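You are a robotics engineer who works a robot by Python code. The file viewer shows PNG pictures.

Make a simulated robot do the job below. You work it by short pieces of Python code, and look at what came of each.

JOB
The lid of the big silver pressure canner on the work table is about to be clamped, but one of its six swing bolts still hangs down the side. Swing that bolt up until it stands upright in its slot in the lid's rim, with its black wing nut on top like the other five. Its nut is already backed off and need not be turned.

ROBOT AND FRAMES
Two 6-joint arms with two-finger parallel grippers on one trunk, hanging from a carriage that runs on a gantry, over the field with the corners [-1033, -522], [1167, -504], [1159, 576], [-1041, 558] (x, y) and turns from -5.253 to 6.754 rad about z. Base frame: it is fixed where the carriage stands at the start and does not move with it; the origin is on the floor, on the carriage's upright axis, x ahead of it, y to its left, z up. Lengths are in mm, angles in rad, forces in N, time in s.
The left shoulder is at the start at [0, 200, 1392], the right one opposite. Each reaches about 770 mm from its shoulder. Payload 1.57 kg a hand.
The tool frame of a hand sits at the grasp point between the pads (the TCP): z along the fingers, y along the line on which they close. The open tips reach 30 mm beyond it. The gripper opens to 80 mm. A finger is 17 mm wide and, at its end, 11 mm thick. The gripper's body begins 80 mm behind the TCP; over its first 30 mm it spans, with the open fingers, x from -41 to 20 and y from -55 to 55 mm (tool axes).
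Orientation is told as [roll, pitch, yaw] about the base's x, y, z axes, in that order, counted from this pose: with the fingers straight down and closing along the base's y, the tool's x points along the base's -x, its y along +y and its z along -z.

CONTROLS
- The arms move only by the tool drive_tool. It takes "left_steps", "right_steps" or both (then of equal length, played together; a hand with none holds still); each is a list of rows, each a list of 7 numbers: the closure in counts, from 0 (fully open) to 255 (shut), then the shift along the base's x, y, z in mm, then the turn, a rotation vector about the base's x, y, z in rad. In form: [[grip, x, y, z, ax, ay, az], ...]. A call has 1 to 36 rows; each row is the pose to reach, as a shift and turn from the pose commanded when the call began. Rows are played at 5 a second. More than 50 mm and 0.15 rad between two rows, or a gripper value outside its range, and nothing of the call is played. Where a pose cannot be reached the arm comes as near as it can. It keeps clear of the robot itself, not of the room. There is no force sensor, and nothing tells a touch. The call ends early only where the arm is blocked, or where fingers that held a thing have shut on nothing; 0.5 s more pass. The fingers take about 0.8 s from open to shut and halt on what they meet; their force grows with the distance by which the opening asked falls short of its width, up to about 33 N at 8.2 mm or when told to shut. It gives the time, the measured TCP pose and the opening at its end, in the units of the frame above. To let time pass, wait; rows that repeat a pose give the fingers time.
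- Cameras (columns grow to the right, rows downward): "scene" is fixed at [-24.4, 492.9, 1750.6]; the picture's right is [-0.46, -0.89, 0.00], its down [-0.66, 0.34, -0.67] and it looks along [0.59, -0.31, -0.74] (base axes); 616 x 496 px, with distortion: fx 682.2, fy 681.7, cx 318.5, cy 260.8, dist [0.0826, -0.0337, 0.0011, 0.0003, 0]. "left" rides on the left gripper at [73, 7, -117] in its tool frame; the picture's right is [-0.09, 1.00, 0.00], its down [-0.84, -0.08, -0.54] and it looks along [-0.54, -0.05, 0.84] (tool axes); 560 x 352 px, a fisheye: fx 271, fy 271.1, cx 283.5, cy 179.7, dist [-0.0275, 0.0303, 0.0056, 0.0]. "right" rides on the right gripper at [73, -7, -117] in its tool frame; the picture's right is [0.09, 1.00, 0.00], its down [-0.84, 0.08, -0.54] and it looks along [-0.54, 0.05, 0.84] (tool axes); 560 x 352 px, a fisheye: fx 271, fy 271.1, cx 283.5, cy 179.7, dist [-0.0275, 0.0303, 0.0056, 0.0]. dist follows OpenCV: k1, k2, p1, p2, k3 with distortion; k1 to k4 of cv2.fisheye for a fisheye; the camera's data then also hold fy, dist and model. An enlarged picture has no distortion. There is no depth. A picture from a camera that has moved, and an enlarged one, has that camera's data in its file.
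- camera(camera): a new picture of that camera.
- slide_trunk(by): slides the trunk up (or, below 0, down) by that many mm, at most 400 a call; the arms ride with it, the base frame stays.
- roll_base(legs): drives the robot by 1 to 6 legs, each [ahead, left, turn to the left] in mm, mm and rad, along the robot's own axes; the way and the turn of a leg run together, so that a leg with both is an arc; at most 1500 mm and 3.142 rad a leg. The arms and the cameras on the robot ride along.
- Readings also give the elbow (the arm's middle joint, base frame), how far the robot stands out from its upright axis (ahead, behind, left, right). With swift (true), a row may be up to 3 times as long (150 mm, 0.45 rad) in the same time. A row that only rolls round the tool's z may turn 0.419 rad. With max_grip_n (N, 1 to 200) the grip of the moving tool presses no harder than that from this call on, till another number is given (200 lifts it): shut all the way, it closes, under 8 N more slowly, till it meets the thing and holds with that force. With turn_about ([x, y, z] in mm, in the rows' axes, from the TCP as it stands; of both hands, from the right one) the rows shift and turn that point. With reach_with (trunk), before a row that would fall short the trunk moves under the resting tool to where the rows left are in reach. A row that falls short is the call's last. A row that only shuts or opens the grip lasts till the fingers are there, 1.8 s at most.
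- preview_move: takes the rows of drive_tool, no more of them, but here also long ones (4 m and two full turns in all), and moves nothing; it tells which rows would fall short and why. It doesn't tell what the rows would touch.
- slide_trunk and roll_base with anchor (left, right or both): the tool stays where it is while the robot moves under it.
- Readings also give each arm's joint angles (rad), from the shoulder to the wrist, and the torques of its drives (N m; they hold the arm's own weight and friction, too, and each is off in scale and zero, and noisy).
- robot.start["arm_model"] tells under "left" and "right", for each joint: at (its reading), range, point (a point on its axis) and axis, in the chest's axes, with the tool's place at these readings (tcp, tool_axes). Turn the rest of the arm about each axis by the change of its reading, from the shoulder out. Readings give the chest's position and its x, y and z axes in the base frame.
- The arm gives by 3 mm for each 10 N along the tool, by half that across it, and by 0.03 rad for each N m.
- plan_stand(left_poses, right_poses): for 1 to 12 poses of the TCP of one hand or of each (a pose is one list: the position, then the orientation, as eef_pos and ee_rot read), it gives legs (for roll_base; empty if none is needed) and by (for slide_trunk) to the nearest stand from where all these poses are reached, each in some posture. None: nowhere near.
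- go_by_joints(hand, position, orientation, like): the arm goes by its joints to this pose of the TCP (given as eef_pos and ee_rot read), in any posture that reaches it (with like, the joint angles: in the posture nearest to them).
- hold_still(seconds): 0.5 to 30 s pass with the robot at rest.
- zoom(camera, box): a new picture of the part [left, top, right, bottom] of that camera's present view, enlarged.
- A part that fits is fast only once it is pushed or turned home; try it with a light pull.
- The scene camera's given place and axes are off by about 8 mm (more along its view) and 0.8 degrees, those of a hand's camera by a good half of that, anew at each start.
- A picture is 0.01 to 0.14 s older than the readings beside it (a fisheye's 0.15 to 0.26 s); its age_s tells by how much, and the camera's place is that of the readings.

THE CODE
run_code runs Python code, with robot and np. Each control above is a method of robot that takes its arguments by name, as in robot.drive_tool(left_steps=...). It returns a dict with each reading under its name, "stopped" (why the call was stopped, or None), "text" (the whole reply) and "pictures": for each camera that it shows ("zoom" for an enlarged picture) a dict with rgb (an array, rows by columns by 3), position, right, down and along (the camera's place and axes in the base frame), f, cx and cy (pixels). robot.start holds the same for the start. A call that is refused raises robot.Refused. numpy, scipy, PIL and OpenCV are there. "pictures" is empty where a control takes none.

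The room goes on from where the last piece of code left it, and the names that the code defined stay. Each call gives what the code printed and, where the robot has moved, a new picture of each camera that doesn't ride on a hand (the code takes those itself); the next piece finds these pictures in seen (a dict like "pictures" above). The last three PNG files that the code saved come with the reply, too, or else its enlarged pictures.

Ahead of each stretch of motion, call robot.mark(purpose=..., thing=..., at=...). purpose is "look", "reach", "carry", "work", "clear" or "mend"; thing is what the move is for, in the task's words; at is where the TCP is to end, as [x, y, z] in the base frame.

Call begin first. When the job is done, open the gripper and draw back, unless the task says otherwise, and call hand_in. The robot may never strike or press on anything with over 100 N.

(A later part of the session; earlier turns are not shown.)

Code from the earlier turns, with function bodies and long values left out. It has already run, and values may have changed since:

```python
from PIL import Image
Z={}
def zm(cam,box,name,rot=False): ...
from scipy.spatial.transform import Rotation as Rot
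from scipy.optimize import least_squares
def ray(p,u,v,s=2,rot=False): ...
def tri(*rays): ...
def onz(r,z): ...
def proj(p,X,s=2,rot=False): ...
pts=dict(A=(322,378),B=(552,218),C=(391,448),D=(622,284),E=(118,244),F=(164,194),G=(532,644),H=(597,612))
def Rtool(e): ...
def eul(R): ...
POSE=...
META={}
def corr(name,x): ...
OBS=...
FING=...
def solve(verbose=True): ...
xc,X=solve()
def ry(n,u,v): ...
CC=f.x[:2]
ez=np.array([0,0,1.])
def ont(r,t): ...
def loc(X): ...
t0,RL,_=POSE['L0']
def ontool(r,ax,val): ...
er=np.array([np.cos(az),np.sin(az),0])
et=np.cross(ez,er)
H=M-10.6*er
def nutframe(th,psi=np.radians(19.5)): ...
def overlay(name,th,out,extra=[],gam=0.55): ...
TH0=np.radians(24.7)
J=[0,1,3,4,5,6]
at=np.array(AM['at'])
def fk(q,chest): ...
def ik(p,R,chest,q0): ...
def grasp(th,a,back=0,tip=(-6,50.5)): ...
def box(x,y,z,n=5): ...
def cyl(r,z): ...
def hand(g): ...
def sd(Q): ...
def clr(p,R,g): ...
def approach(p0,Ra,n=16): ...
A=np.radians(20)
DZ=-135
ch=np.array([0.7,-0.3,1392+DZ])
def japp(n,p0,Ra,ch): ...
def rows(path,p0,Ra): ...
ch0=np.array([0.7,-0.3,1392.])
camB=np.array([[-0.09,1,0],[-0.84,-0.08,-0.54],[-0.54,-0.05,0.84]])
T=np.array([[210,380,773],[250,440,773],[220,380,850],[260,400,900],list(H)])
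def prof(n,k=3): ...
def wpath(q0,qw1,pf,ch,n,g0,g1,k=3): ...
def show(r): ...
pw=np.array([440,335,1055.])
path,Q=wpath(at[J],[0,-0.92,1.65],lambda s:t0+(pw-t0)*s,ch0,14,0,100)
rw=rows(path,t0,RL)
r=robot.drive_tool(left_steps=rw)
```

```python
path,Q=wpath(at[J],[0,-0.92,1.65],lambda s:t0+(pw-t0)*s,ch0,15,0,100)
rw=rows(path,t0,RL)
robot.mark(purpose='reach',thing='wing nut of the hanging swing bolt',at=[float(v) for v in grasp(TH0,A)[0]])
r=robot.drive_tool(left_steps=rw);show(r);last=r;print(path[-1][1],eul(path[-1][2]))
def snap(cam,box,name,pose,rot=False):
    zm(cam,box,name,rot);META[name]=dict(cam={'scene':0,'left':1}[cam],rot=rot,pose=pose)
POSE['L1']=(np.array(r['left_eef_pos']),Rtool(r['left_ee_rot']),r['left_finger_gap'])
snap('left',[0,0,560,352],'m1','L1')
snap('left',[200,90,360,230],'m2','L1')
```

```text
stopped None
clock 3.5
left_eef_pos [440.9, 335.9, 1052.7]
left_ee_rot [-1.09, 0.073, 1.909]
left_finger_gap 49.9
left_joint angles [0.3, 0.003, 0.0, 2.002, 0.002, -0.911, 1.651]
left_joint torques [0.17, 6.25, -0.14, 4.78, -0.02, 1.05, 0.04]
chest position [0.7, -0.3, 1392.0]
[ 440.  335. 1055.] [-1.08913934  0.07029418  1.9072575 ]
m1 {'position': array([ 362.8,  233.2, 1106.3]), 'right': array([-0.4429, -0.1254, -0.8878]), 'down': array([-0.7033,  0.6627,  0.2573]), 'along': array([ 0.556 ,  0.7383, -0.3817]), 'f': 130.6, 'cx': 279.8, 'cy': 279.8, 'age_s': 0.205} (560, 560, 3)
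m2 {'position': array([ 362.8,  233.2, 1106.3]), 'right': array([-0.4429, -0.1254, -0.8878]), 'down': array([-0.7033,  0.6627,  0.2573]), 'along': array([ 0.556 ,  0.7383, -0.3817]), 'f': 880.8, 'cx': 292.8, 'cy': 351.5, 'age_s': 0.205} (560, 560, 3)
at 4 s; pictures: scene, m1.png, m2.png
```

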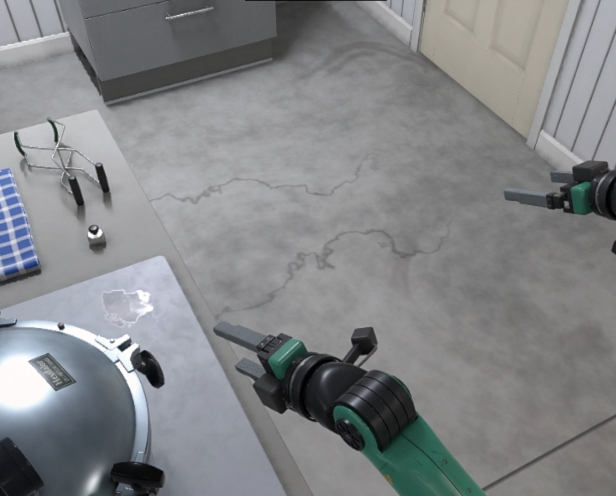

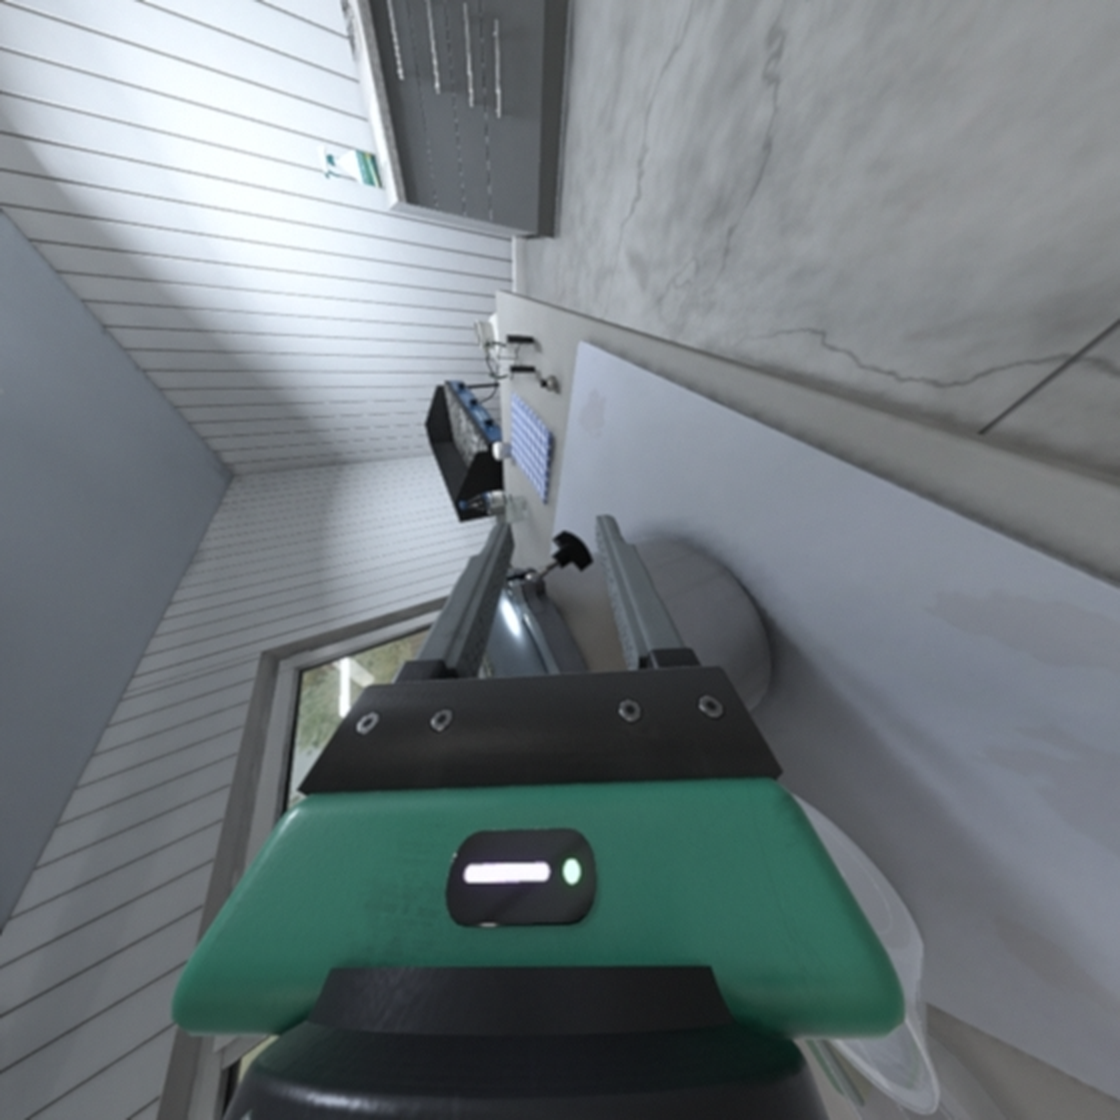

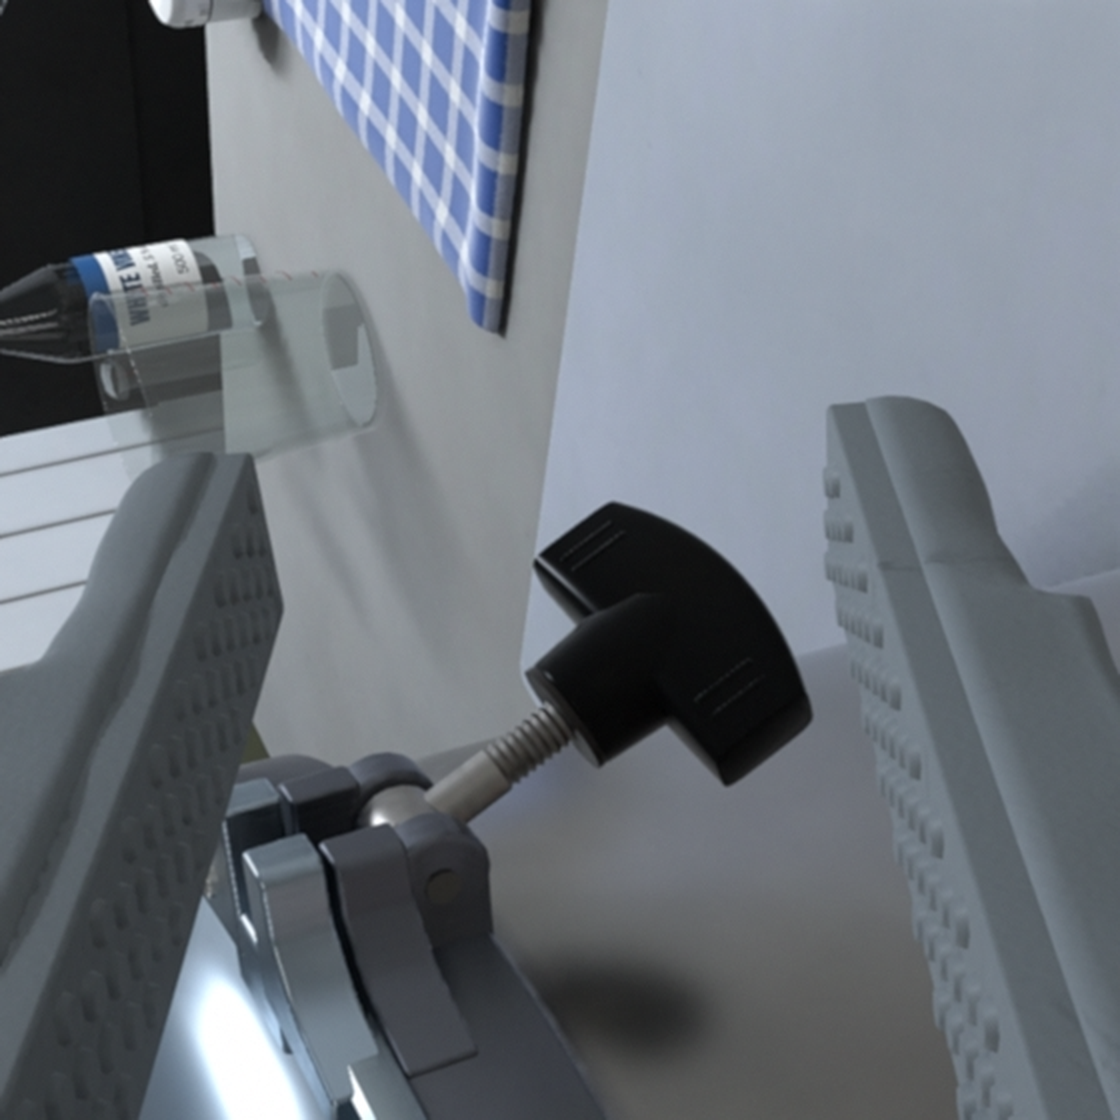

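```python
C={n:corr(n,xc) for n in META}
for q in[(805,800),(880,880),(922,945),(938,1100),(925,1000),(1119,1090),(1119,800),(1119,590)]:
    print(q,[onz(ry('m1',*q),z)[:2].round(0).tolist() for z in(773,850,950,1010)])
def ring(c,r):return [np.array(c)+r*np.array([np.cos(a),np.sin(a),0]) for a in np.linspace(0,6.283,30)]
overlay('m1',TH0,'o1.png',[ring([265,394,773],45),ring([265,394,850],45)],gam=.8)
overlay('m2',TH0,'o2.png')
snap('left',[255,150,325,215],'m3','L1')
im=Image.open('m3.png');Image.fromarray((255*(np.array(im)/255.)**.6).astype(np.uint8)).save('m3.png')
```

```text
(805, 800) [[193.0, 641.0], [233.0, 547.0], [283.0, 424.0], [314.0, 350.0]]
(880, 880) [[122.0, 627.0], [178.0, 535.0], [250.0, 417.0], [294.0, 346.0]]
(922, 945) [[72.0, 640.0], [140.0, 545.0], [227.0, 423.0], [280.0, 349.0]]
(938, 1100) [[-78.0, 784.0], [24.0, 656.0], [157.0, 490.0], [237.0, 390.0]]
(925, 1000) [[20.0, 692.0], [100.0, 585.0], [203.0, 447.0], [265.0, 364.0]]
(1119, 1090) [[24.0, 569.0], [102.0, 491.0], [205.0, 390.0], [266.0, 330.0]]
(1119, 800) [[194.0, 405.0], [233.0, 366.0], [284.0, 314.0], [314.0, 283.0]]
(1119, 590) [[292.0, 312.0], [308.0, 294.0], [329.0, 271.0], [342.0, 257.0]]
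m3 {'position': array([ 362.8,  233.2, 1106.3]), 'right': array([-0.4429, -0.1254, -0.8878]), 'down': array([-0.7033,  0.6627,  0.2573]), 'along': array([ 0.556 ,  0.7383, -0.3817]), 'f': 2089.0, 'cx': 228.3, 'cy': 257.5, 'age_s': 0.205} (560, 560, 3)
at 4 s; pictures: o1.png, o2.png, m3.png
```

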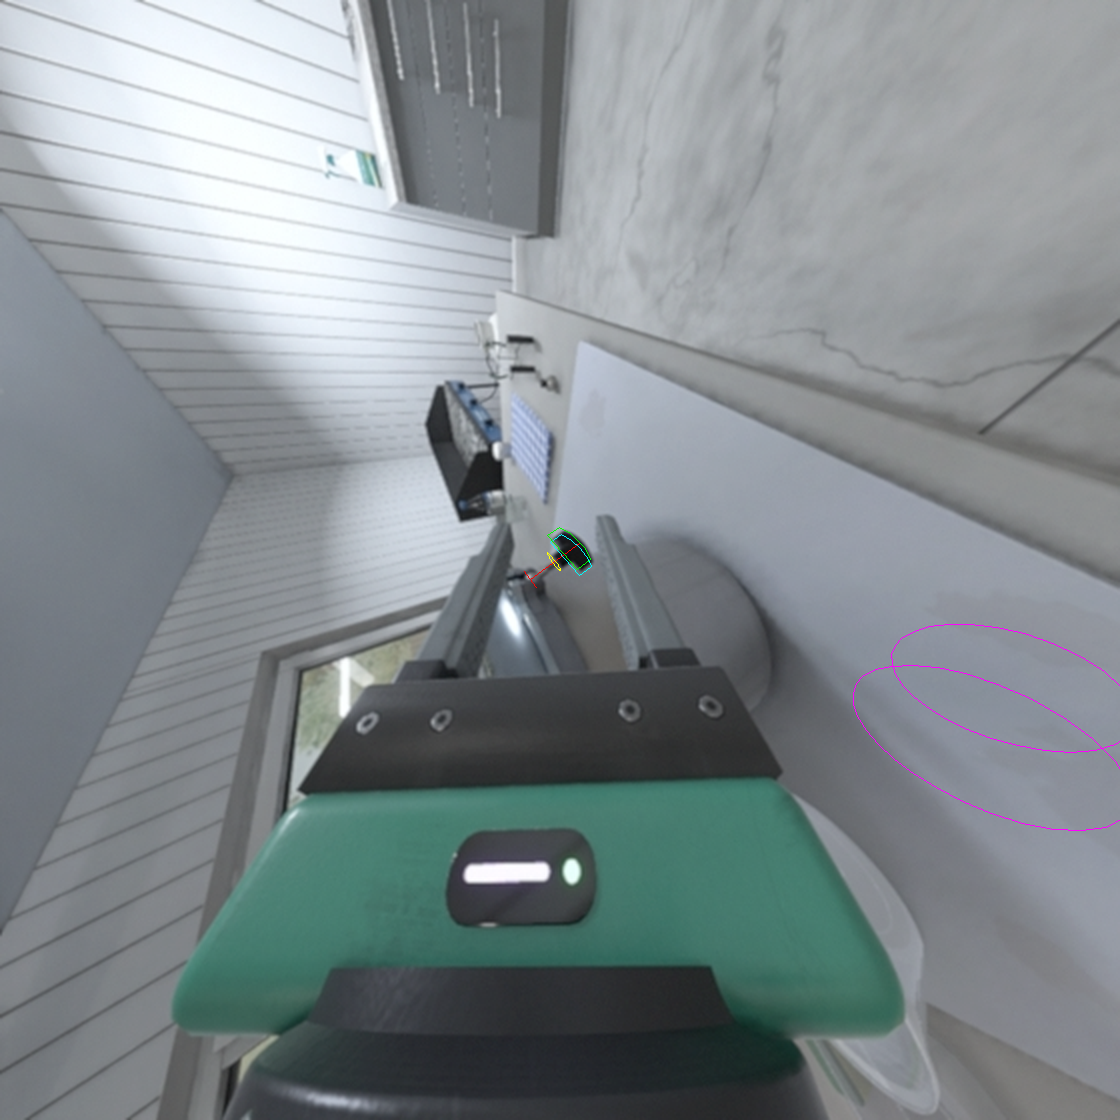

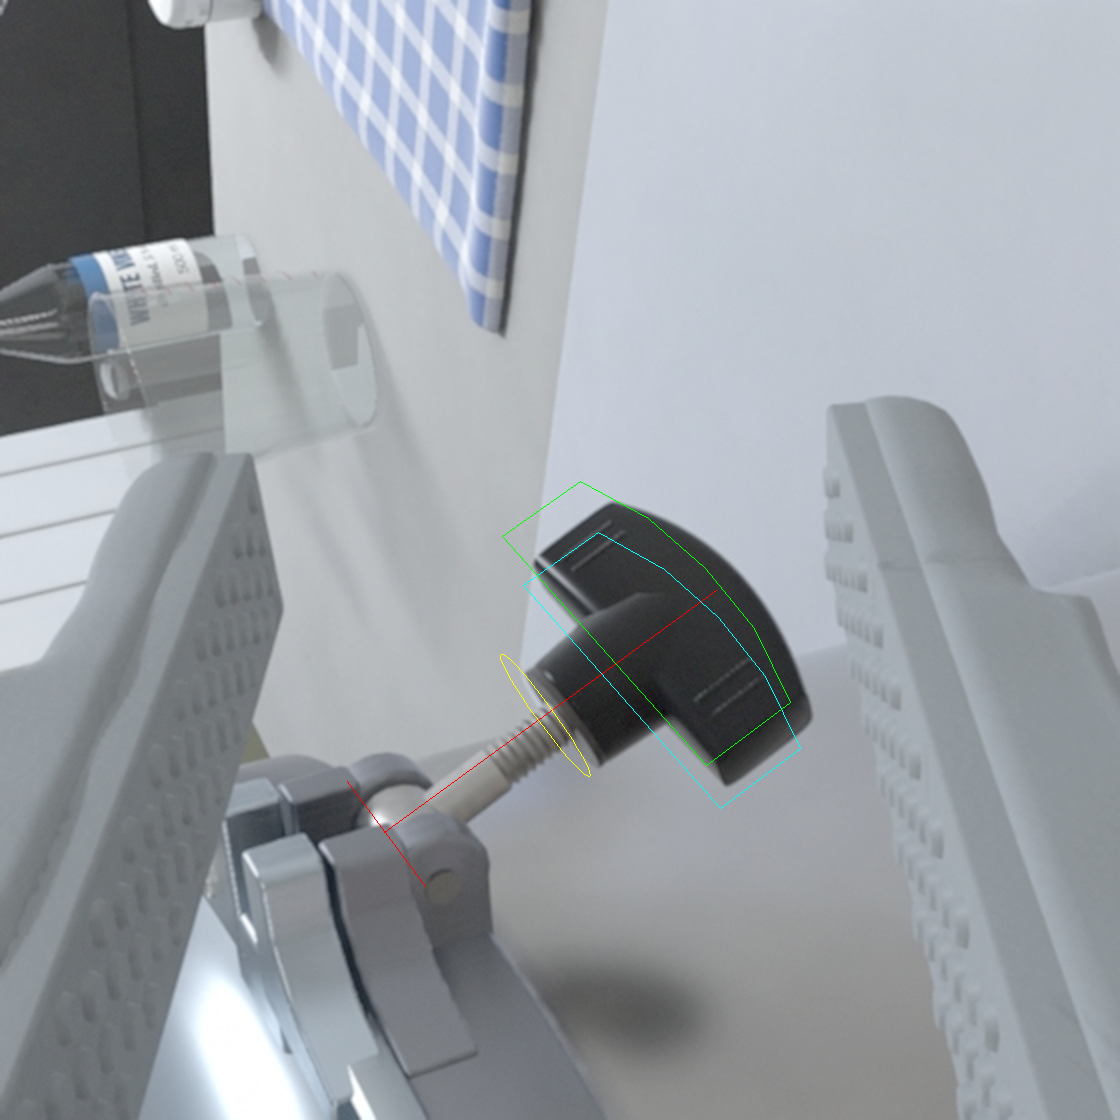

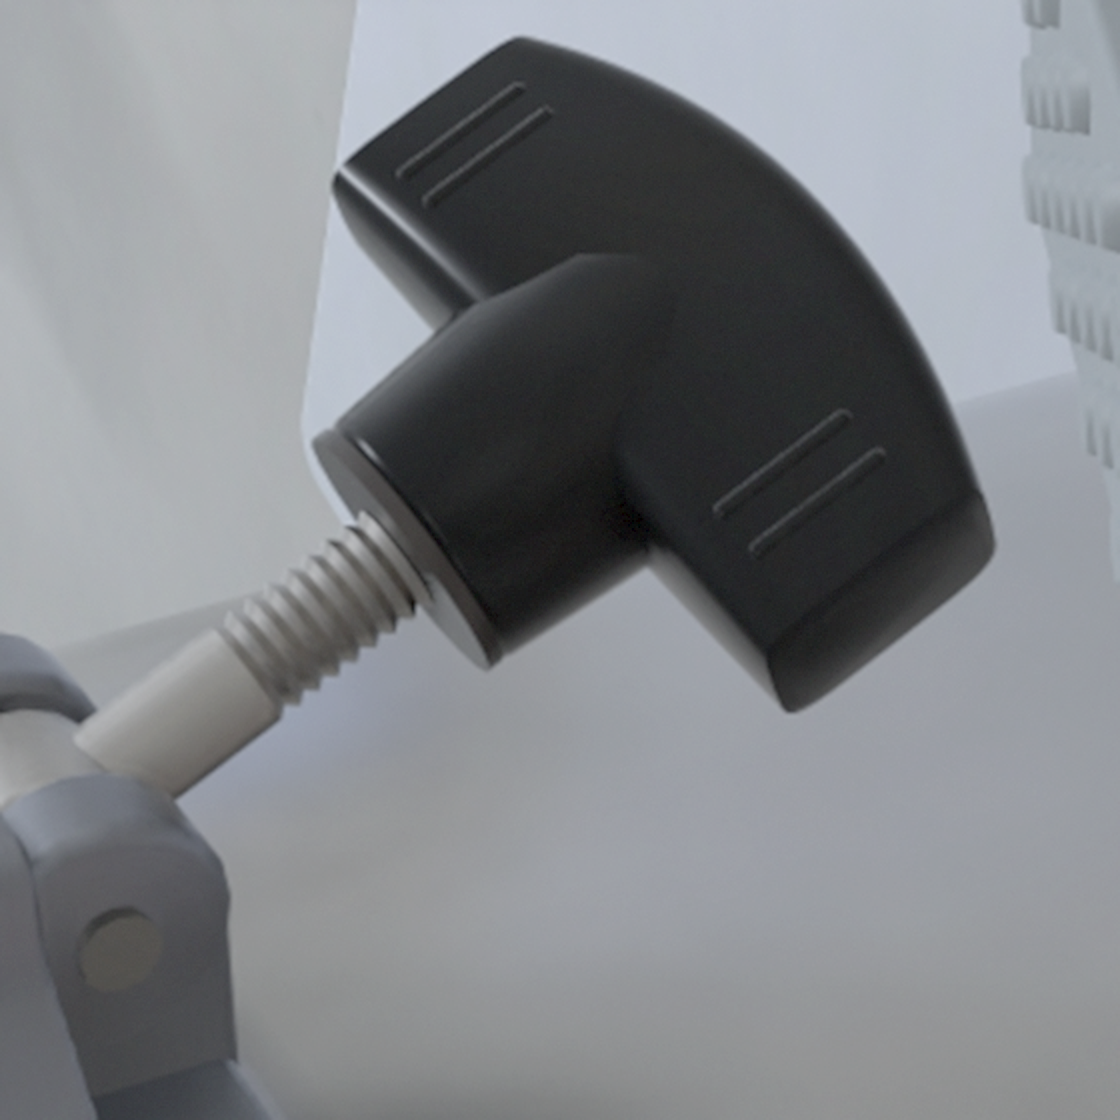

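```python
snap('scene',[200,305,300,385],'s8','L1')
snap('left',[220,0,340,90],'m4','L1')
```

```text
s8 {'position': array([ -24.4,  492.9, 1750.6]), 'right': array([-0.4616, -0.8871,  0.    ]), 'down': array([-0.6603,  0.3436, -0.6678]), 'along': array([ 0.5924, -0.3083, -0.7443]), 'f': 4213.6, 'cx': 729.9, 'cy': -268.7, 'age_s': 0.039} (500, 616, 3)
m4 {'position': array([ 362.8,  233.2, 1106.3]), 'right': array([-0.4429, -0.1254, -0.8878]), 'down': array([-0.7033,  0.6627,  0.2573]), 'along': array([ 0.556 ,  0.7383, -0.3817]), 'f': 1043.6, 'cx': 296.9, 'cy': 879.9, 'age_s': 0.205} (560, 560, 3)
at 4 s; pictures: s8.png, m4.png
```

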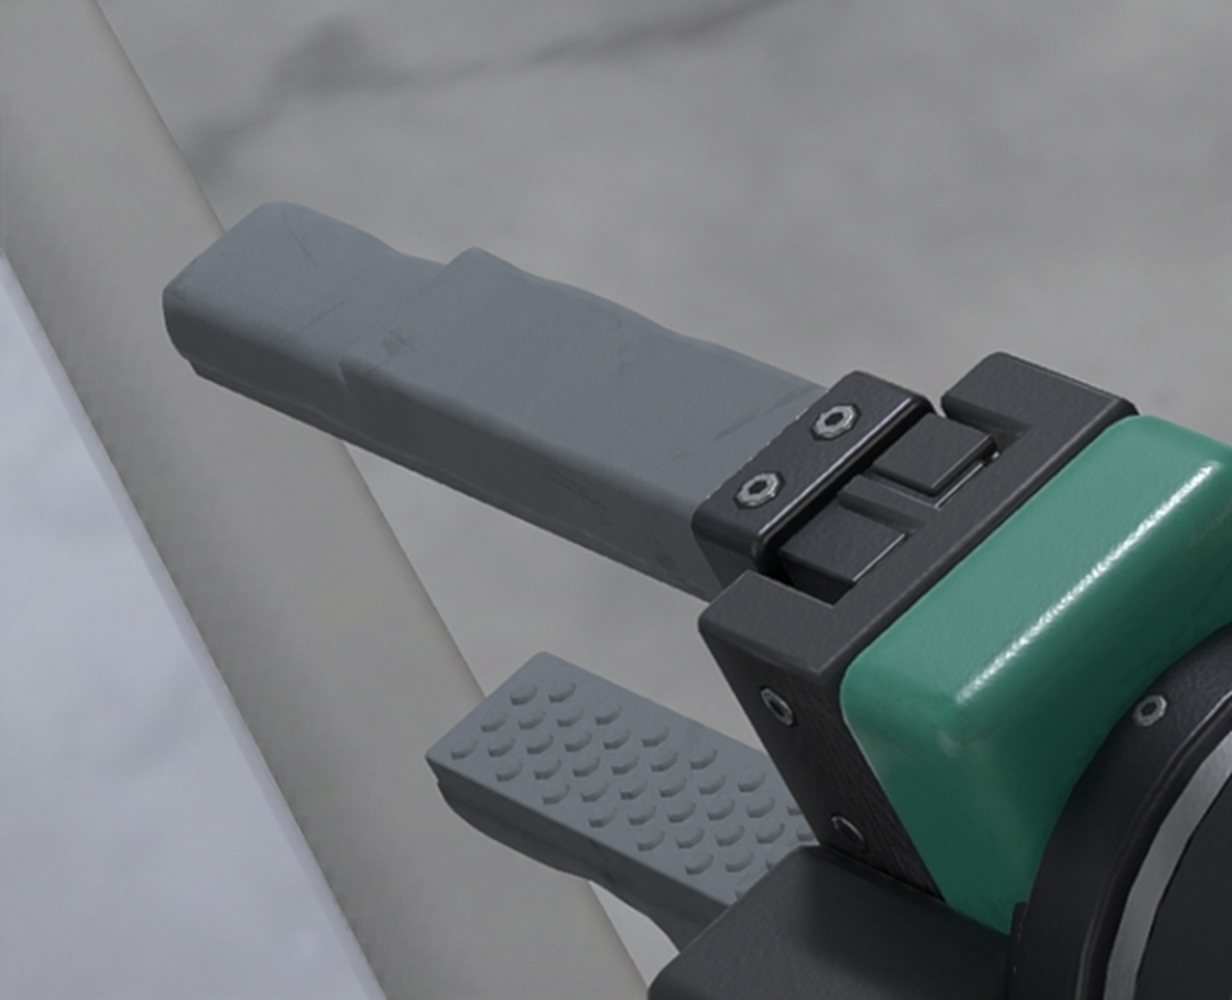

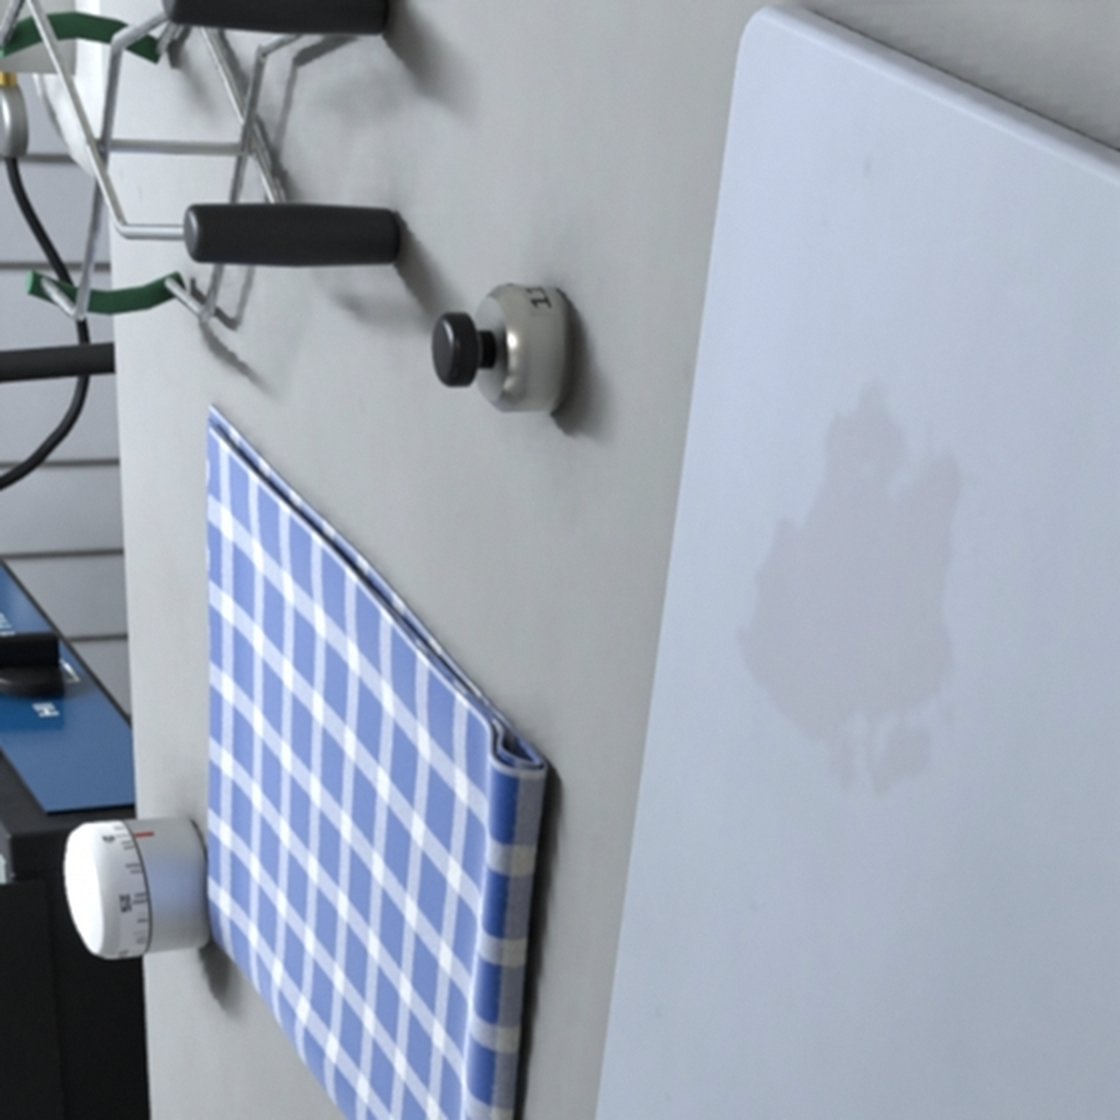

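```python
for k,q in dict(rib1a=(398,178),rib1b=(524,87),rib2a=(424,205),rib2b=(551,111),rib3a=(715,515),rib3b=(850,413),rib4a=(752,553),rib4b=(885,452)).items():OBS[k].append(('m3',*q))
OBS['pin']=[('s1',643,563),('m3',123,952)]
OBS['knob'].append(('m4',443,349));OBS['h1'].append(('m4',191,234));OBS['mat'].append(('m4',756,14));OBS['g1'].append(('m4',29,284))
OBS['rib3a'].append(('l7',75,963));OBS['rib3b'].append(('l7',170,1060));OBS['rib4b'].append(('l7',85,1102))
FING+=[('s8','L1',(-1,1),426,757),('s8','L1',(1,1),543,651),('s8','L1',(-1,-1),193,368),('m2','L1',(1,-1),252,455),('m2','L1',(-1,-1),283,608),('m2','L1',(1,1),828,406)]
for n,ps in[('l1','L0'),('m1','L1')]:
    t,R,_=POSE[ps];print(R.T@(Z[n]['position']-t),R.T@Z[n]['along'],R.T@Z[n]['right'])
xo=xc.copy();Xo=dict(X)
xc,X=solve()
for k in X:
    if k.startswith('rib') or k=='pin':print(k,((X[k]-H)@np.c_[er,et,ez]).round(1),(X[k]-Xo.get(k,X[k])).round(1))
```

```text
[  74.73961651    6.53176645 -115.87676968] [-0.54245613 -0.05267697  0.83843374] [-0.09367139  0.99559793  0.00202879]
[  74.68954472    7.0259234  -117.86419435] [-0.53847573 -0.05145204  0.84101983] [-0.09333032  0.99567184  0.00120244]
  res h1 l6 [-3.5 -0.2]
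  res h1 m4 [ 1.5 -5.2]
  res g1 m4 [ 0.2 -5.9]
  res rib1b m3 [-10.6   0.9]
  res rib2b m3 [-10.    2.5]
  res rib3b m3 [-11.6   6.5]
  res rib4b m3 [-11.1   7. ]
  res pin s1 [ 0.6 10.2]
  fing s3 [-0.8 -0.9]
  fing s3 [-0.2 -0.9]
  fing s4 [0.4 0.2]
  fing s4 [0.3 0.5]
  fing s4 [-0.   0.5]
  fing l6 [-1.  -0.1]
  fing l6 [-1.  -0.5]
  fing l6 [-0.9  0.6]
  fing l6 [-0.7 -0.2]
  fing r2 [-0.  -0.1]
  fing r2 [-0.1  0.1]
  fing r2 [ 0.3 -0.3]
  fing r2 [-0.2  0.2]
  fing s8 [-2.2 -1. ]
  fing s8 [-2.3 -0.6]
  fing s8 [-1.8 -0.9]
  fing m2 [0.2 0.2]
  fing m2 [0.1 0.3]
  fing m2 [0.  0.6]
cam 0 [ 4.5 11.5 18.8] [ 1.11  0.79 -0.19]
cam 1 [1.7 1.  1.3] [ 0.27  0.76 -0.41]
cam 2 [-1.  -1.5 -3.1] [-0.6  -0.02 -0.27]
[ 8.08728597  1.25543319 30.84053988]
knob [1016.7  415.6  796. ] [2.6 1.1 1.4]
h1 [1138.2  417.5  831.1] [3.4 1.6 1.5]
h2 [1155.3  358.5  830.8] [3.3 1.3 1.5]
g1 [1339.6  483.6  828. ] [7.2 2.  2.7]
g2 [1368.8  410.   825.1] [5.9 1.5 2.9]
tc [1456.5  294.3  757.5] [5.7 1.6 2.7]
mat [907.3 316.7 773.3] [2.2 0.8 1.4]
c1 [ 2.6279e+03  9.9700e+01 -4.0000e-01] [9.2 3.3 3. ]
c2 [ 2.6439e+03 -6.9940e+02  3.0000e-01] [9.6 4.9 3. ]
c3 [2563.7  100.2  154.7] [19.6  3.7  9.3]
c4 [2576.4 -695.1  154.7] [19.9  8.4  9.3]
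c5 [2519.8 -195.6  376.5] [19.6  5.1  8.5]
c6 [2528.7 -397.6  372.8] [20.5  6.8  8.9]
green [1484.9 1544.3  796.9] [15.  19.2  4.5]
sill [1385.2 1506.4  924.6] [13.5 18.5  2.9]
rib1a [539.7 430.6 989.2] [1.3 0.9 0.8]
rib1b [540.9 426.1 979.8] [1.3 1.  0.8]
rib2a [536.2 430.  989. ] [1.2 0.9 0.8]
rib2b [537.3 425.4 979.6] [1.3 1.  0.8]
rib3a [503.5 429.3 984.3] [1.2 1.  0.8]
rib3b [504.6 424.7 974.9] [1.2 1.1 0.9]
rib4a [500.1 429.8 983.2] [1.2 1.  0.9]
rib4b [501.2 425.3 974.1] [1.2 1.1 0.9]
pin [ 499.3  451.1 1025.5] [1.2 1.  0.8]
rib1a [ 31.6  15.5 -38.8] [-0.9  0.1 -1.4]
rib1b [ 36.1  15.3 -48.2] [-0.9 -0.1 -1.4]
rib2a [ 31.  12. -39.] [-0.9  0.1 -1.4]
rib2b [ 35.7  11.6 -48.4] [-1.  -0.2 -1.4]
rib3a [ 21.4 -19.3 -43.7] [-1.2 -0.1 -1.3]
rib3b [ 26.2 -19.7 -53.1] [-1.  -0.4 -1.5]
rib4a [ 19.9 -22.3 -44.8] [-1.  -0.1 -1.7]
rib4b [ 24.6 -22.7 -53.9] [-1.1 -0.4 -1.7]
pin [ -0.5 -16.4  -2.5] [0. 0. 0.]
at 4 s; pictures: none, as the robot has not moved
```

```python
H0=H.copy();CC0=CC.copy()
H=H0+[-0.8,0,-1.2];CC=CC0+[-0.8,0]
r=robot.camera(camera='left');print([k for k in r]);print(r['text'][:600])
def cur(r):return np.array(r['left_eef_pos']),Rtool(r['left_ee_rot']),np.array(r['left_joint angles'])[J]
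def app2(p0,Ra,q0,ch,n=17):
    qs,e=ik(p0,Ra,ch,q0);p1,R1=grasp(TH0,A,34)
    qp,e=ik(p1,R1,ch,np.array([0.5,0.3,0.9,-.4,1.0,0.8]))
    c=p1-22*R1[:,2]+np.array([0,-15,8])
    return wpath(qs,qp[3:],lambda s:(1-s)**2*p0+2*s*(1-s)*c+s*s*p1,ch,n,100,153)
p0,Ra,q0=cur(last)
ap,Q=app2(p0+[0,0,DZ],Ra,q0,ch)
b,w,m=nutframe(TH0);NUT=box((44,66),(-25,25),(-7,7))@np.array([b,w,m])+H
for (g,p,R),q in zip(ap,Q):
    gap=80*(1-g/255);F=hand(gap)['f']@R.T+p
    print(p.round(0),q.round(2),clr(p,R,gap),int(np.linalg.norm(F[:,None]-NUT[None],axis=2).min()))
rw=np.array(rows(ap,p0+[0,0,DZ],Ra));print(np.linalg.norm(np.diff(rw[:,4:],axis=0),axis=1).max())
path2=ap+[(153,*grasp(TH0,A))]+[(153,*grasp(th,A)) for th in np.r_[np.linspace(TH0,np.radians(178),14)[1:],np.radians([180,182,184])]]
r=robot.preview_move(left_steps=rows(path2,p0+[0,0,DZ],Ra));print(len(path2),r['text'])
```

```text
['stopped', 'text', 'taken', 'pictures']
taken
[441. 339. 919.] [ 0.3  -0.01  1.99 -0.01 -0.87  1.64] {'f': 101, 'body': 123, 'wrist': 137, 'cam': 164} 70
[441. 345. 922.] [ 0.31 -0.03  1.98 -0.03 -0.78  1.61] {'f': 101, 'body': 121, 'wrist': 135, 'cam': 160} 64
[441. 354. 926.] [ 0.32 -0.04  1.94 -0.07 -0.65  1.56] {'f': 94, 'body': 117, 'wrist': 133, 'cam': 152} 56
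[441. 363. 929.] [ 0.33 -0.06  1.9  -0.1  -0.53  1.52] {'f': 84, 'body': 113, 'wrist': 130, 'cam': 141} 49
[441. 371. 933.] [ 0.35 -0.06  1.86 -0.14 -0.4   1.48] {'f': 72, 'body': 110, 'wrist': 127, 'cam': 128} 44
[442. 378. 936.] [ 0.36 -0.06  1.8  -0.17 -0.27  1.43] {'f': 62, 'body': 105, 'wrist': 124, 'cam': 116} 40
[443. 385. 939.] [ 0.38 -0.05  1.74 -0.21 -0.15  1.39] {'f': 52, 'body': 99, 'wrist': 122, 'cam': 104} 37
[444. 392. 941.] [ 0.41 -0.04  1.67 -0.25 -0.02  1.34] {'f': 43, 'body': 93, 'wrist': 111, 'cam': 93} 33
[445. 398. 944.] [ 0.43 -0.02  1.59 -0.28  0.11  1.3 ] {'f': 35, 'body': 85, 'wrist': 96, 'cam': 80} 31
[446. 403. 946.] [ 0.46  0.01  1.51 -0.32  0.23  1.26] {'f': 29, 'body': 76, 'wrist': 82, 'cam': 69} 29
[448. 408. 947.] [ 0.49  0.04  1.42 -0.35  0.36  1.21] {'f': 23, 'body': 67, 'wrist': 69, 'cam': 58} 27
[449. 413. 949.] [ 0.52  0.08  1.33 -0.39  0.49  1.17] {'f': 19, 'body': 58, 'wrist': 57, 'cam': 49} 24
[451. 417. 950.] [ 0.56  0.12  1.22 -0.42  0.61  1.13] {'f': 15, 'body': 49, 'wrist': 45, 'cam': 41} 21
[453. 421. 951.] [ 0.59  0.17  1.11 -0.46  0.74  1.08] {'f': 13, 'body': 40, 'wrist': 36, 'cam': 35} 19
[456. 424. 951.] [ 0.62  0.23  0.99 -0.49  0.87  1.04] {'f': 11, 'body': 32, 'wrist': 28, 'cam': 30} 16
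[457. 426. 952.] [ 0.64  0.28  0.9  -0.52  0.95  1.01] {'f': 9, 'body': 27, 'wrist': 23, 'cam': 27} 14
[458. 427. 952.] [ 0.65  0.3   0.85 -0.53  0.99  0.99] {'f': 9, 'body': 24, 'wrist': 21, 'cam': 26} 14
0.10643848609797593
34 every row is in reach
at 4 s; pictures: scene
```

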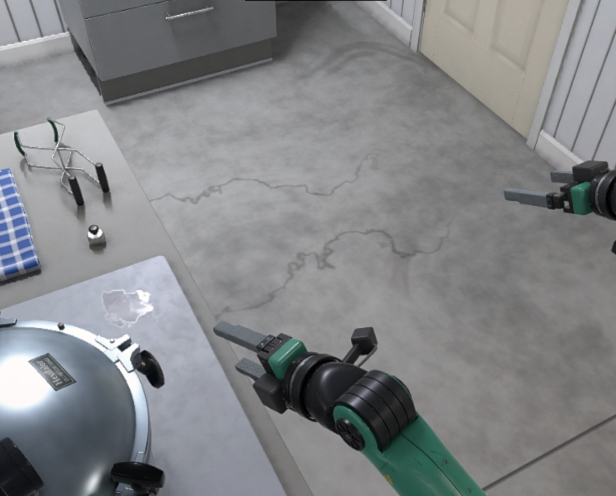

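```python
robot.mark(purpose='reach',thing='wing nut of the hanging swing bolt',at=[float(v) for v in grasp(TH0,A)[0]])
r=robot.slide_trunk(by=DZ);show(r)
assert r['stopped'] is None
p0,Ra,q0=cur(r);ch=np.array(r['chest position'])
pc=(p0+np.array([441,335,1055+ch[2]-1392]))/2
ap,Q=app2(pc,Ra,q0,ch,16)
r=robot.drive_tool(left_steps=rows(ap,pc,Ra));show(r);last=r;print(ap[-1][1],eul(ap[-1][2]))
CMD=ap[-1][1:]
POSE['L2']=(np.array(r['left_eef_pos']),Rtool(r['left_ee_rot']),r['left_finger_gap'])
snap('left',[200,70,360,230],'n1','L2')
snap('scene',[100,325,200,425],'s9','L2')
overlay('n1',TH0,'o1.png');overlay('s9',TH0,'o2.png')
```

```text
stopped None
clock 5.6
left_eef_pos [440.8, 335.9, 920.0]
left_ee_rot [-1.093, 0.073, 1.907]
left_finger_gap 49.9
left_joint angles [0.3, 0.003, 0.0, 2.007, 0.003, -0.916, 1.649]
left_joint torques [-0.01, 6.98, -0.23, 4.67, 0.02, 1.03, 0.02]
chest position [0.4, 0.8, 1256.4]
stopped None
clock 9.3
left_eef_pos [455.3, 426.0, 950.6]
left_ee_rot [-2.416, -0.93, 2.47]
left_finger_gap 32.1
left_joint angles [0.646, 0.304, 0.0, 0.84, -0.513, 1.004, 0.983]
left_joint torques [0.36, 9.83, -0.17, 4.27, 0.4, 0.91, -0.03]
chest position [0.4, 0.8, 1256.7]
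[458.27257937 426.56351777 951.80802984] [-2.41345379 -0.93738172  2.46446596]
n1 {'position': array([388. , 387.7, 836.2]), 'right': array([ 0.0055,  0.9472, -0.3206]), 'down': array([-0.8733,  0.1608,  0.4599]), 'along': array([0.4872, 0.2774, 0.8281]), 'f': 862.8, 'cx': 292.9, 'cy': 388.5, 'age_s': 0.238} (560, 560, 3)
s9 {'position': array([ -24.4,  492.9, 1750.6]), 'right': array([-0.4616, -0.8871,  0.    ]), 'down': array([-0.6603,  0.3436, -0.6678]), 'along': array([ 0.5924, -0.3083, -0.7443]), 'f': 3434.9, 'cx': 1149.3, 'cy': -320.5, 'age_s': 0.039} (500, 616, 3)
at 9 s; pictures: scene, s9.png, o1.png, o2.png
```

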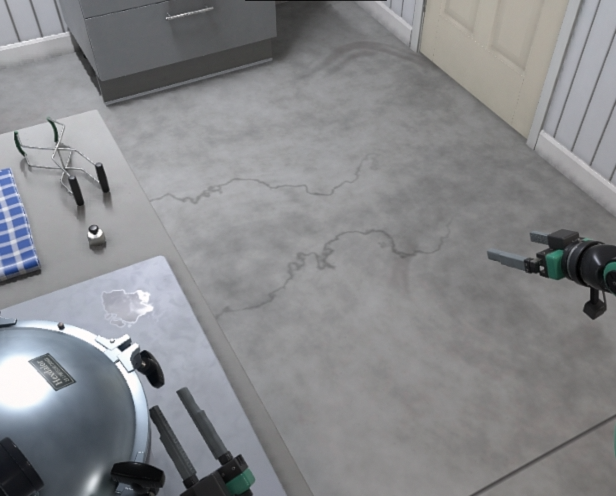

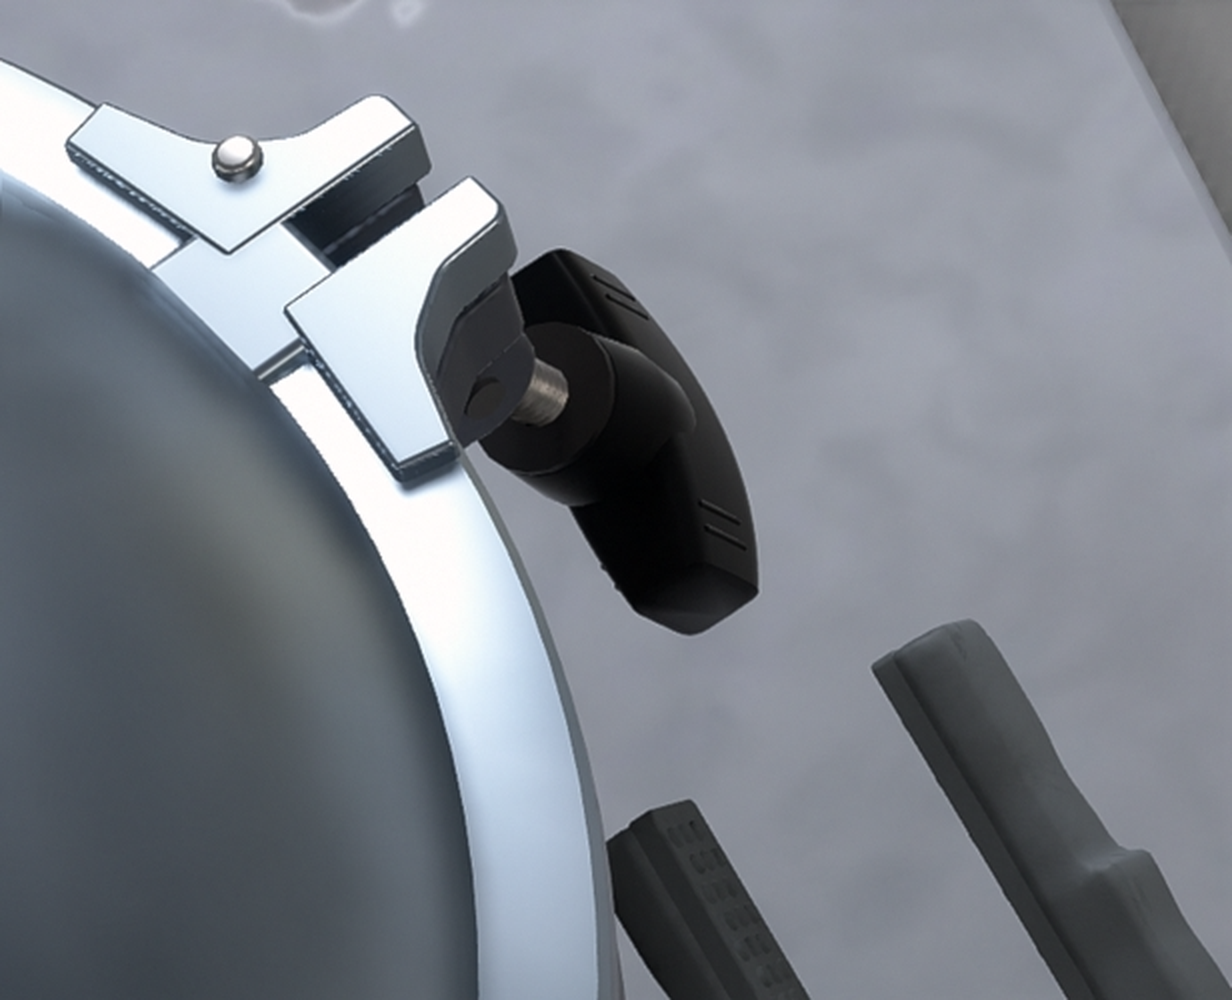

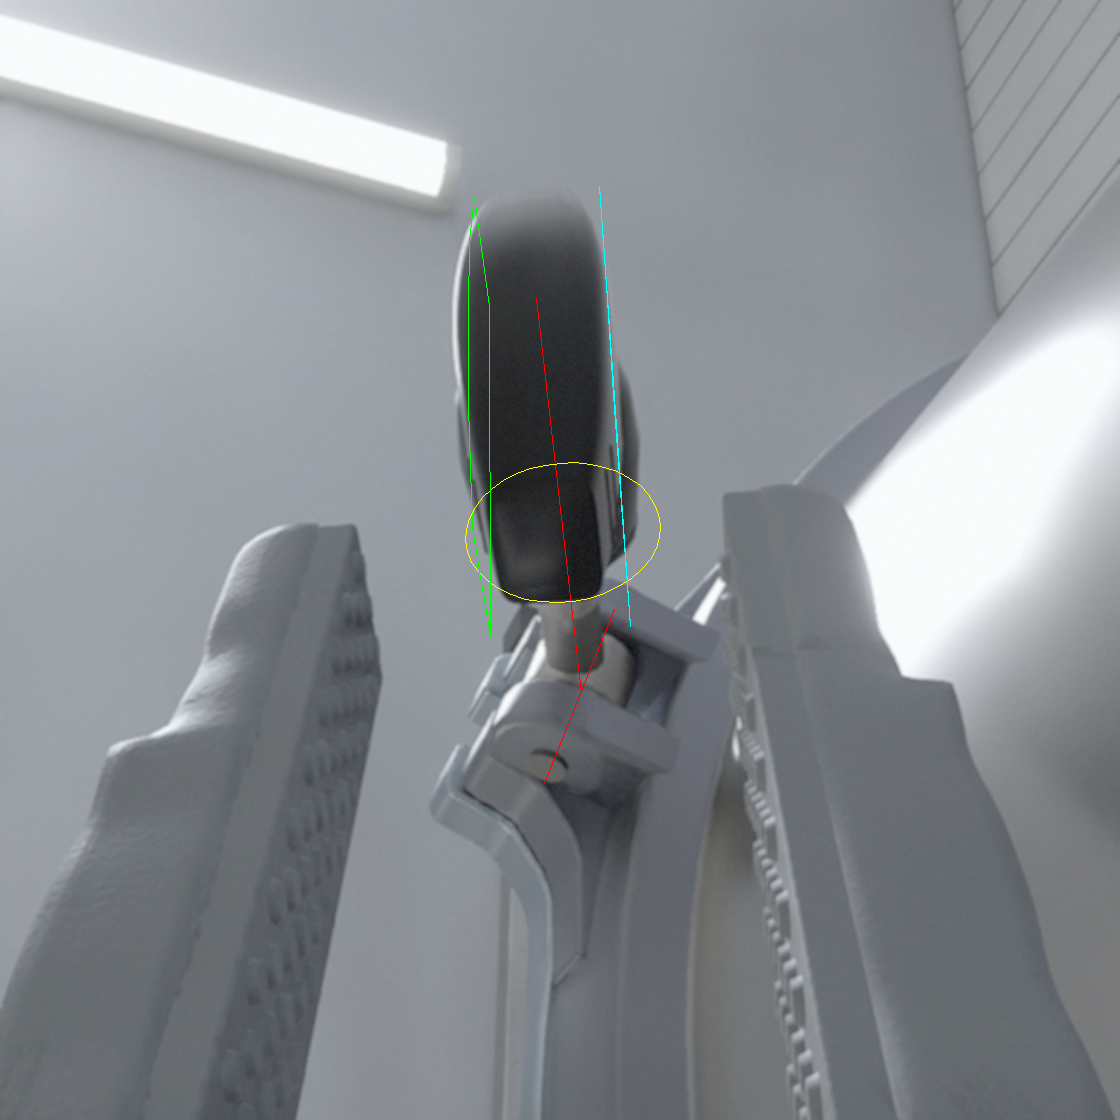

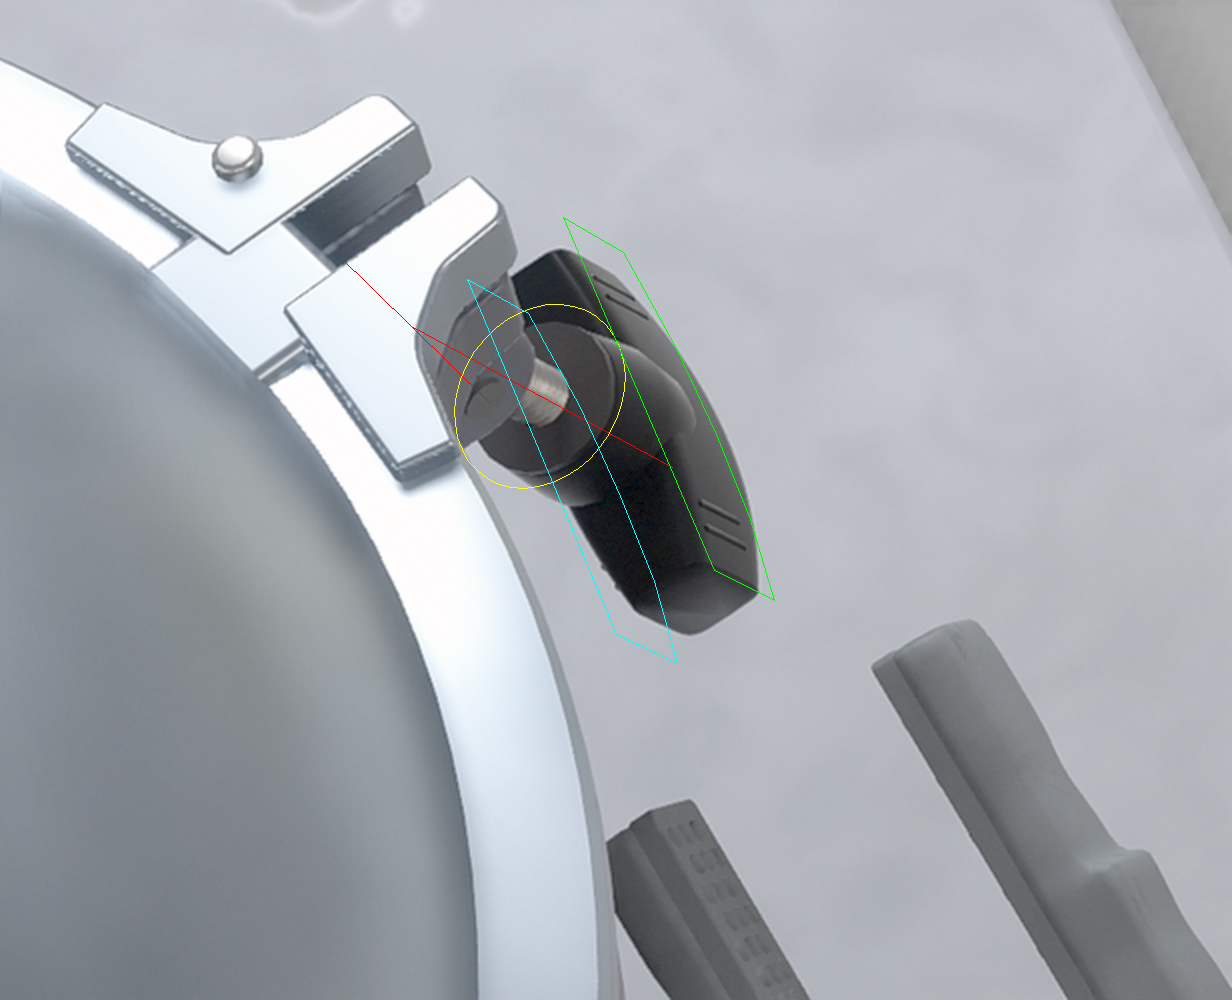

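```python
OBS['pin'].append(('n1',548,768))
OBS['rib4a'].append(('n1',485,553))
FING+=[('s9','L2',(-1,-1),872,667),('s9','L2',(-1,1),652,811),('s9','L2',(1,1),692,800),('n1','L2',(1,-1),355,525),('n1','L2',(-1,-1),381,678),('n1','L2',(1,1),724,494)]
MOUNT={}
for c,ns in{1:[('l1','L0'),('m1','L1'),('n1','L2')],2:[('r1','R0')]}.items():
    Bs=[POSE[ps][1].T@np.c_[Z[n]['right'],Z[n]['down'],Z[n]['along']] for n,ps in ns]
    MOUNT[c]=(np.array([73.5,7 if c==1 else -7,-117]),Rot.from_matrix(Bs).mean().as_matrix())
    for n,ps in ns:print(n,(POSE[ps][1].T@(Z[n]['position']-POSE[ps][0])).round(1))
def solve2():
    names=list(OBS);pn=list(POSE);o=21+7*len(pn)
    def unpack(x):
        PP={k:(POSE[k][0]+e[:3],Rot.from_rotvec(e[3:6]).as_matrix()@POSE[k][1],POSE[k][2]+e[6]) for k,e in zip(pn,x[21:o].reshape(-1,7))}
        C={}
        for n,m in META.items():
            if m['cam']==0:C[n]=corr(n,x);continue
            c=x[6*m['cam']:6*m['cam']+6];t,R,_=PP[m['pose']];mp,mB=MOUNT[m['cam']];p=dict(Z[n])
            p['position']=t+R@(mp+mB@c[:3]);p['right'],p['down'],p['along']=(R@mB@Rot.from_rotvec(c[3:]).as_matrix()).T;C[n]=p
        return PP,C,dict(zip(names,x[o:].reshape(-1,3)))
    def res(x,show=False):
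        PP,C,X=unpack(x);out=[]
        for k in names:
            for n,u,v in OBS[k]:
                e=proj(C[n],X[k],rot=META[n]['rot'])[0]-[u,v];dist=np.linalg.norm(X[k]-C[n]['position'])
                s=np.hypot(2,2*C[n]['f']*np.hypot(0.0005,0.3/dist));out+=list(e/s)
                if show and np.abs(e/s).max()>1.5:print('  res',k,n,e.round(1))
        for n,ps,(a,b),u,v in FING:
            t,R,g=PP[ps];Xf=t+R@np.array([a*x[18],b*(g/2+x[19]),x[20]])
            e=(proj(C[n],Xf,rot=META[n]['rot'])[0]-[u,v])*np.linalg.norm(Xf-C[n]['position'])/(2*C[n]['f']);out+=list(e/.3)
            if show and abs(e).max()>.5:print('  fing',n,e.round(1))
        out+=list(x[0:3]/[8,8,14])+list(x[3:6]/0.014)
        for i in (6,12): out+=list(x[i:i+3]/4.5)+list(x[i+3:i+6]/0.008)
        out+=[(x[18]-8)/1,(x[19]-.8)/1,(x[20]-30)/.7]+list((x[21:o].reshape(-1,7)/[1,1,1,.004,.004,.004,.3]).ravel())
        out+=[X['c1'][2]/3,X['c2'][2]/3,(X['c3'][2]-X['c4'][2])/1,(X['h1'][2]-X['h2'][2])/1]
        return np.array(out)
    f=least_squares(res,np.r_[xc[:21],np.zeros(o-21),np.ravel([X[k] for k in names])],loss='soft_l1',x_scale='jac',max_nfev=25)
    res(f.x,True);print(f.x[18:21],f.x[21:o].reshape(-1,7).round(3))
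    return unpack(f.x)+(f.x,)
PP,C2,X2,x2=solve2()
for k in X2:
    if k.startswith('rib') or k=='pin':print(k,((X2[k]-H)@np.c_[er,et,ez]).round(1))
def ry2(n,u,v):return ray(C2[n],u,v,rot=META[n]['rot'])
E=tri(ry2('s1',552,218),ry2('l7',188,133));print(E)
P={k:onz(ry2('s1',*v),E[0][2]) for k,v in pts.items()}
for a,b_ in ['AB','CD','GE','HF']:
    d=P[b_]-P[a];print(a,b_,np.degrees(np.arctan2(d[1],d[0])).round(1))
print('slot mouth',(((P['B']+P['D'])/2-H)@np.c_[er,et,ez]).round(1))
print('slot end',((onz(ry2('s1',415,370),E[0][2]-3)-H)@np.c_[er,et,ez]).round(1))
print(PP['L2'][0],CMD[0],Rot.from_matrix(PP['L2'][1]@CMD[1].T).as_rotvec())
```

```text
l1 [  74.7    6.5 -115.9]
m1 [  74.7    7.  -117.9]
n1 [  74.5    7.  -116.2]
r1 [  73.4   -6.  -116.9]
  fing l6 [-0.3  0.5]
  fing s8 [ 0.5 -0.3]
[ 8.10965385  0.93674186 29.83754126] [[ 6.000e-03  2.720e-01 -1.590e-01 -3.000e-03 -1.000e-03  2.000e-03
  -4.300e-02]
 [ 3.590e-01  1.200e-01 -1.710e-01  0.000e+00 -1.000e-03 -2.000e-03
   1.050e-01]
 [-3.290e-01 -5.080e-01  1.039e+00  5.000e-03  3.000e-03 -1.100e-02
   7.300e-02]
 [ 1.300e-02  8.500e-02 -2.770e-01 -1.000e-03 -0.000e+00  1.000e-03
  -1.340e-01]]
rib1a [ 31.7  17.2 -36.3]
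rib1b [ 36.2  16.9 -45.7]
rib2a [ 31.1  13.8 -36.6]
rib2b [ 35.7  13.3 -45.9]
rib3a [ 21.3 -17.4 -41.2]
rib3b [ 26.1 -17.8 -50.6]
rib4a [ 20.1 -20.8 -41.9]
rib4b [ 24.5 -20.8 -51.5]
pin [  0.1 -14.5   0.7]
(array([ 523.1,  448. , 1055.1]), [0.1, 0.1])
A B -72.0
C D -71.7
G E 18.7
H F 18.5
slot mouth [10.2  0.4 28.3]
slot end [-8.7  2.8 25.3]
[455.31328592 426.08499518 950.32290491] [458.27257937 426.56351777 951.80802984] [-0.00437364 -0.00680248  0.00406239]
at 9 s; pictures: none, as the robot has not moved
```

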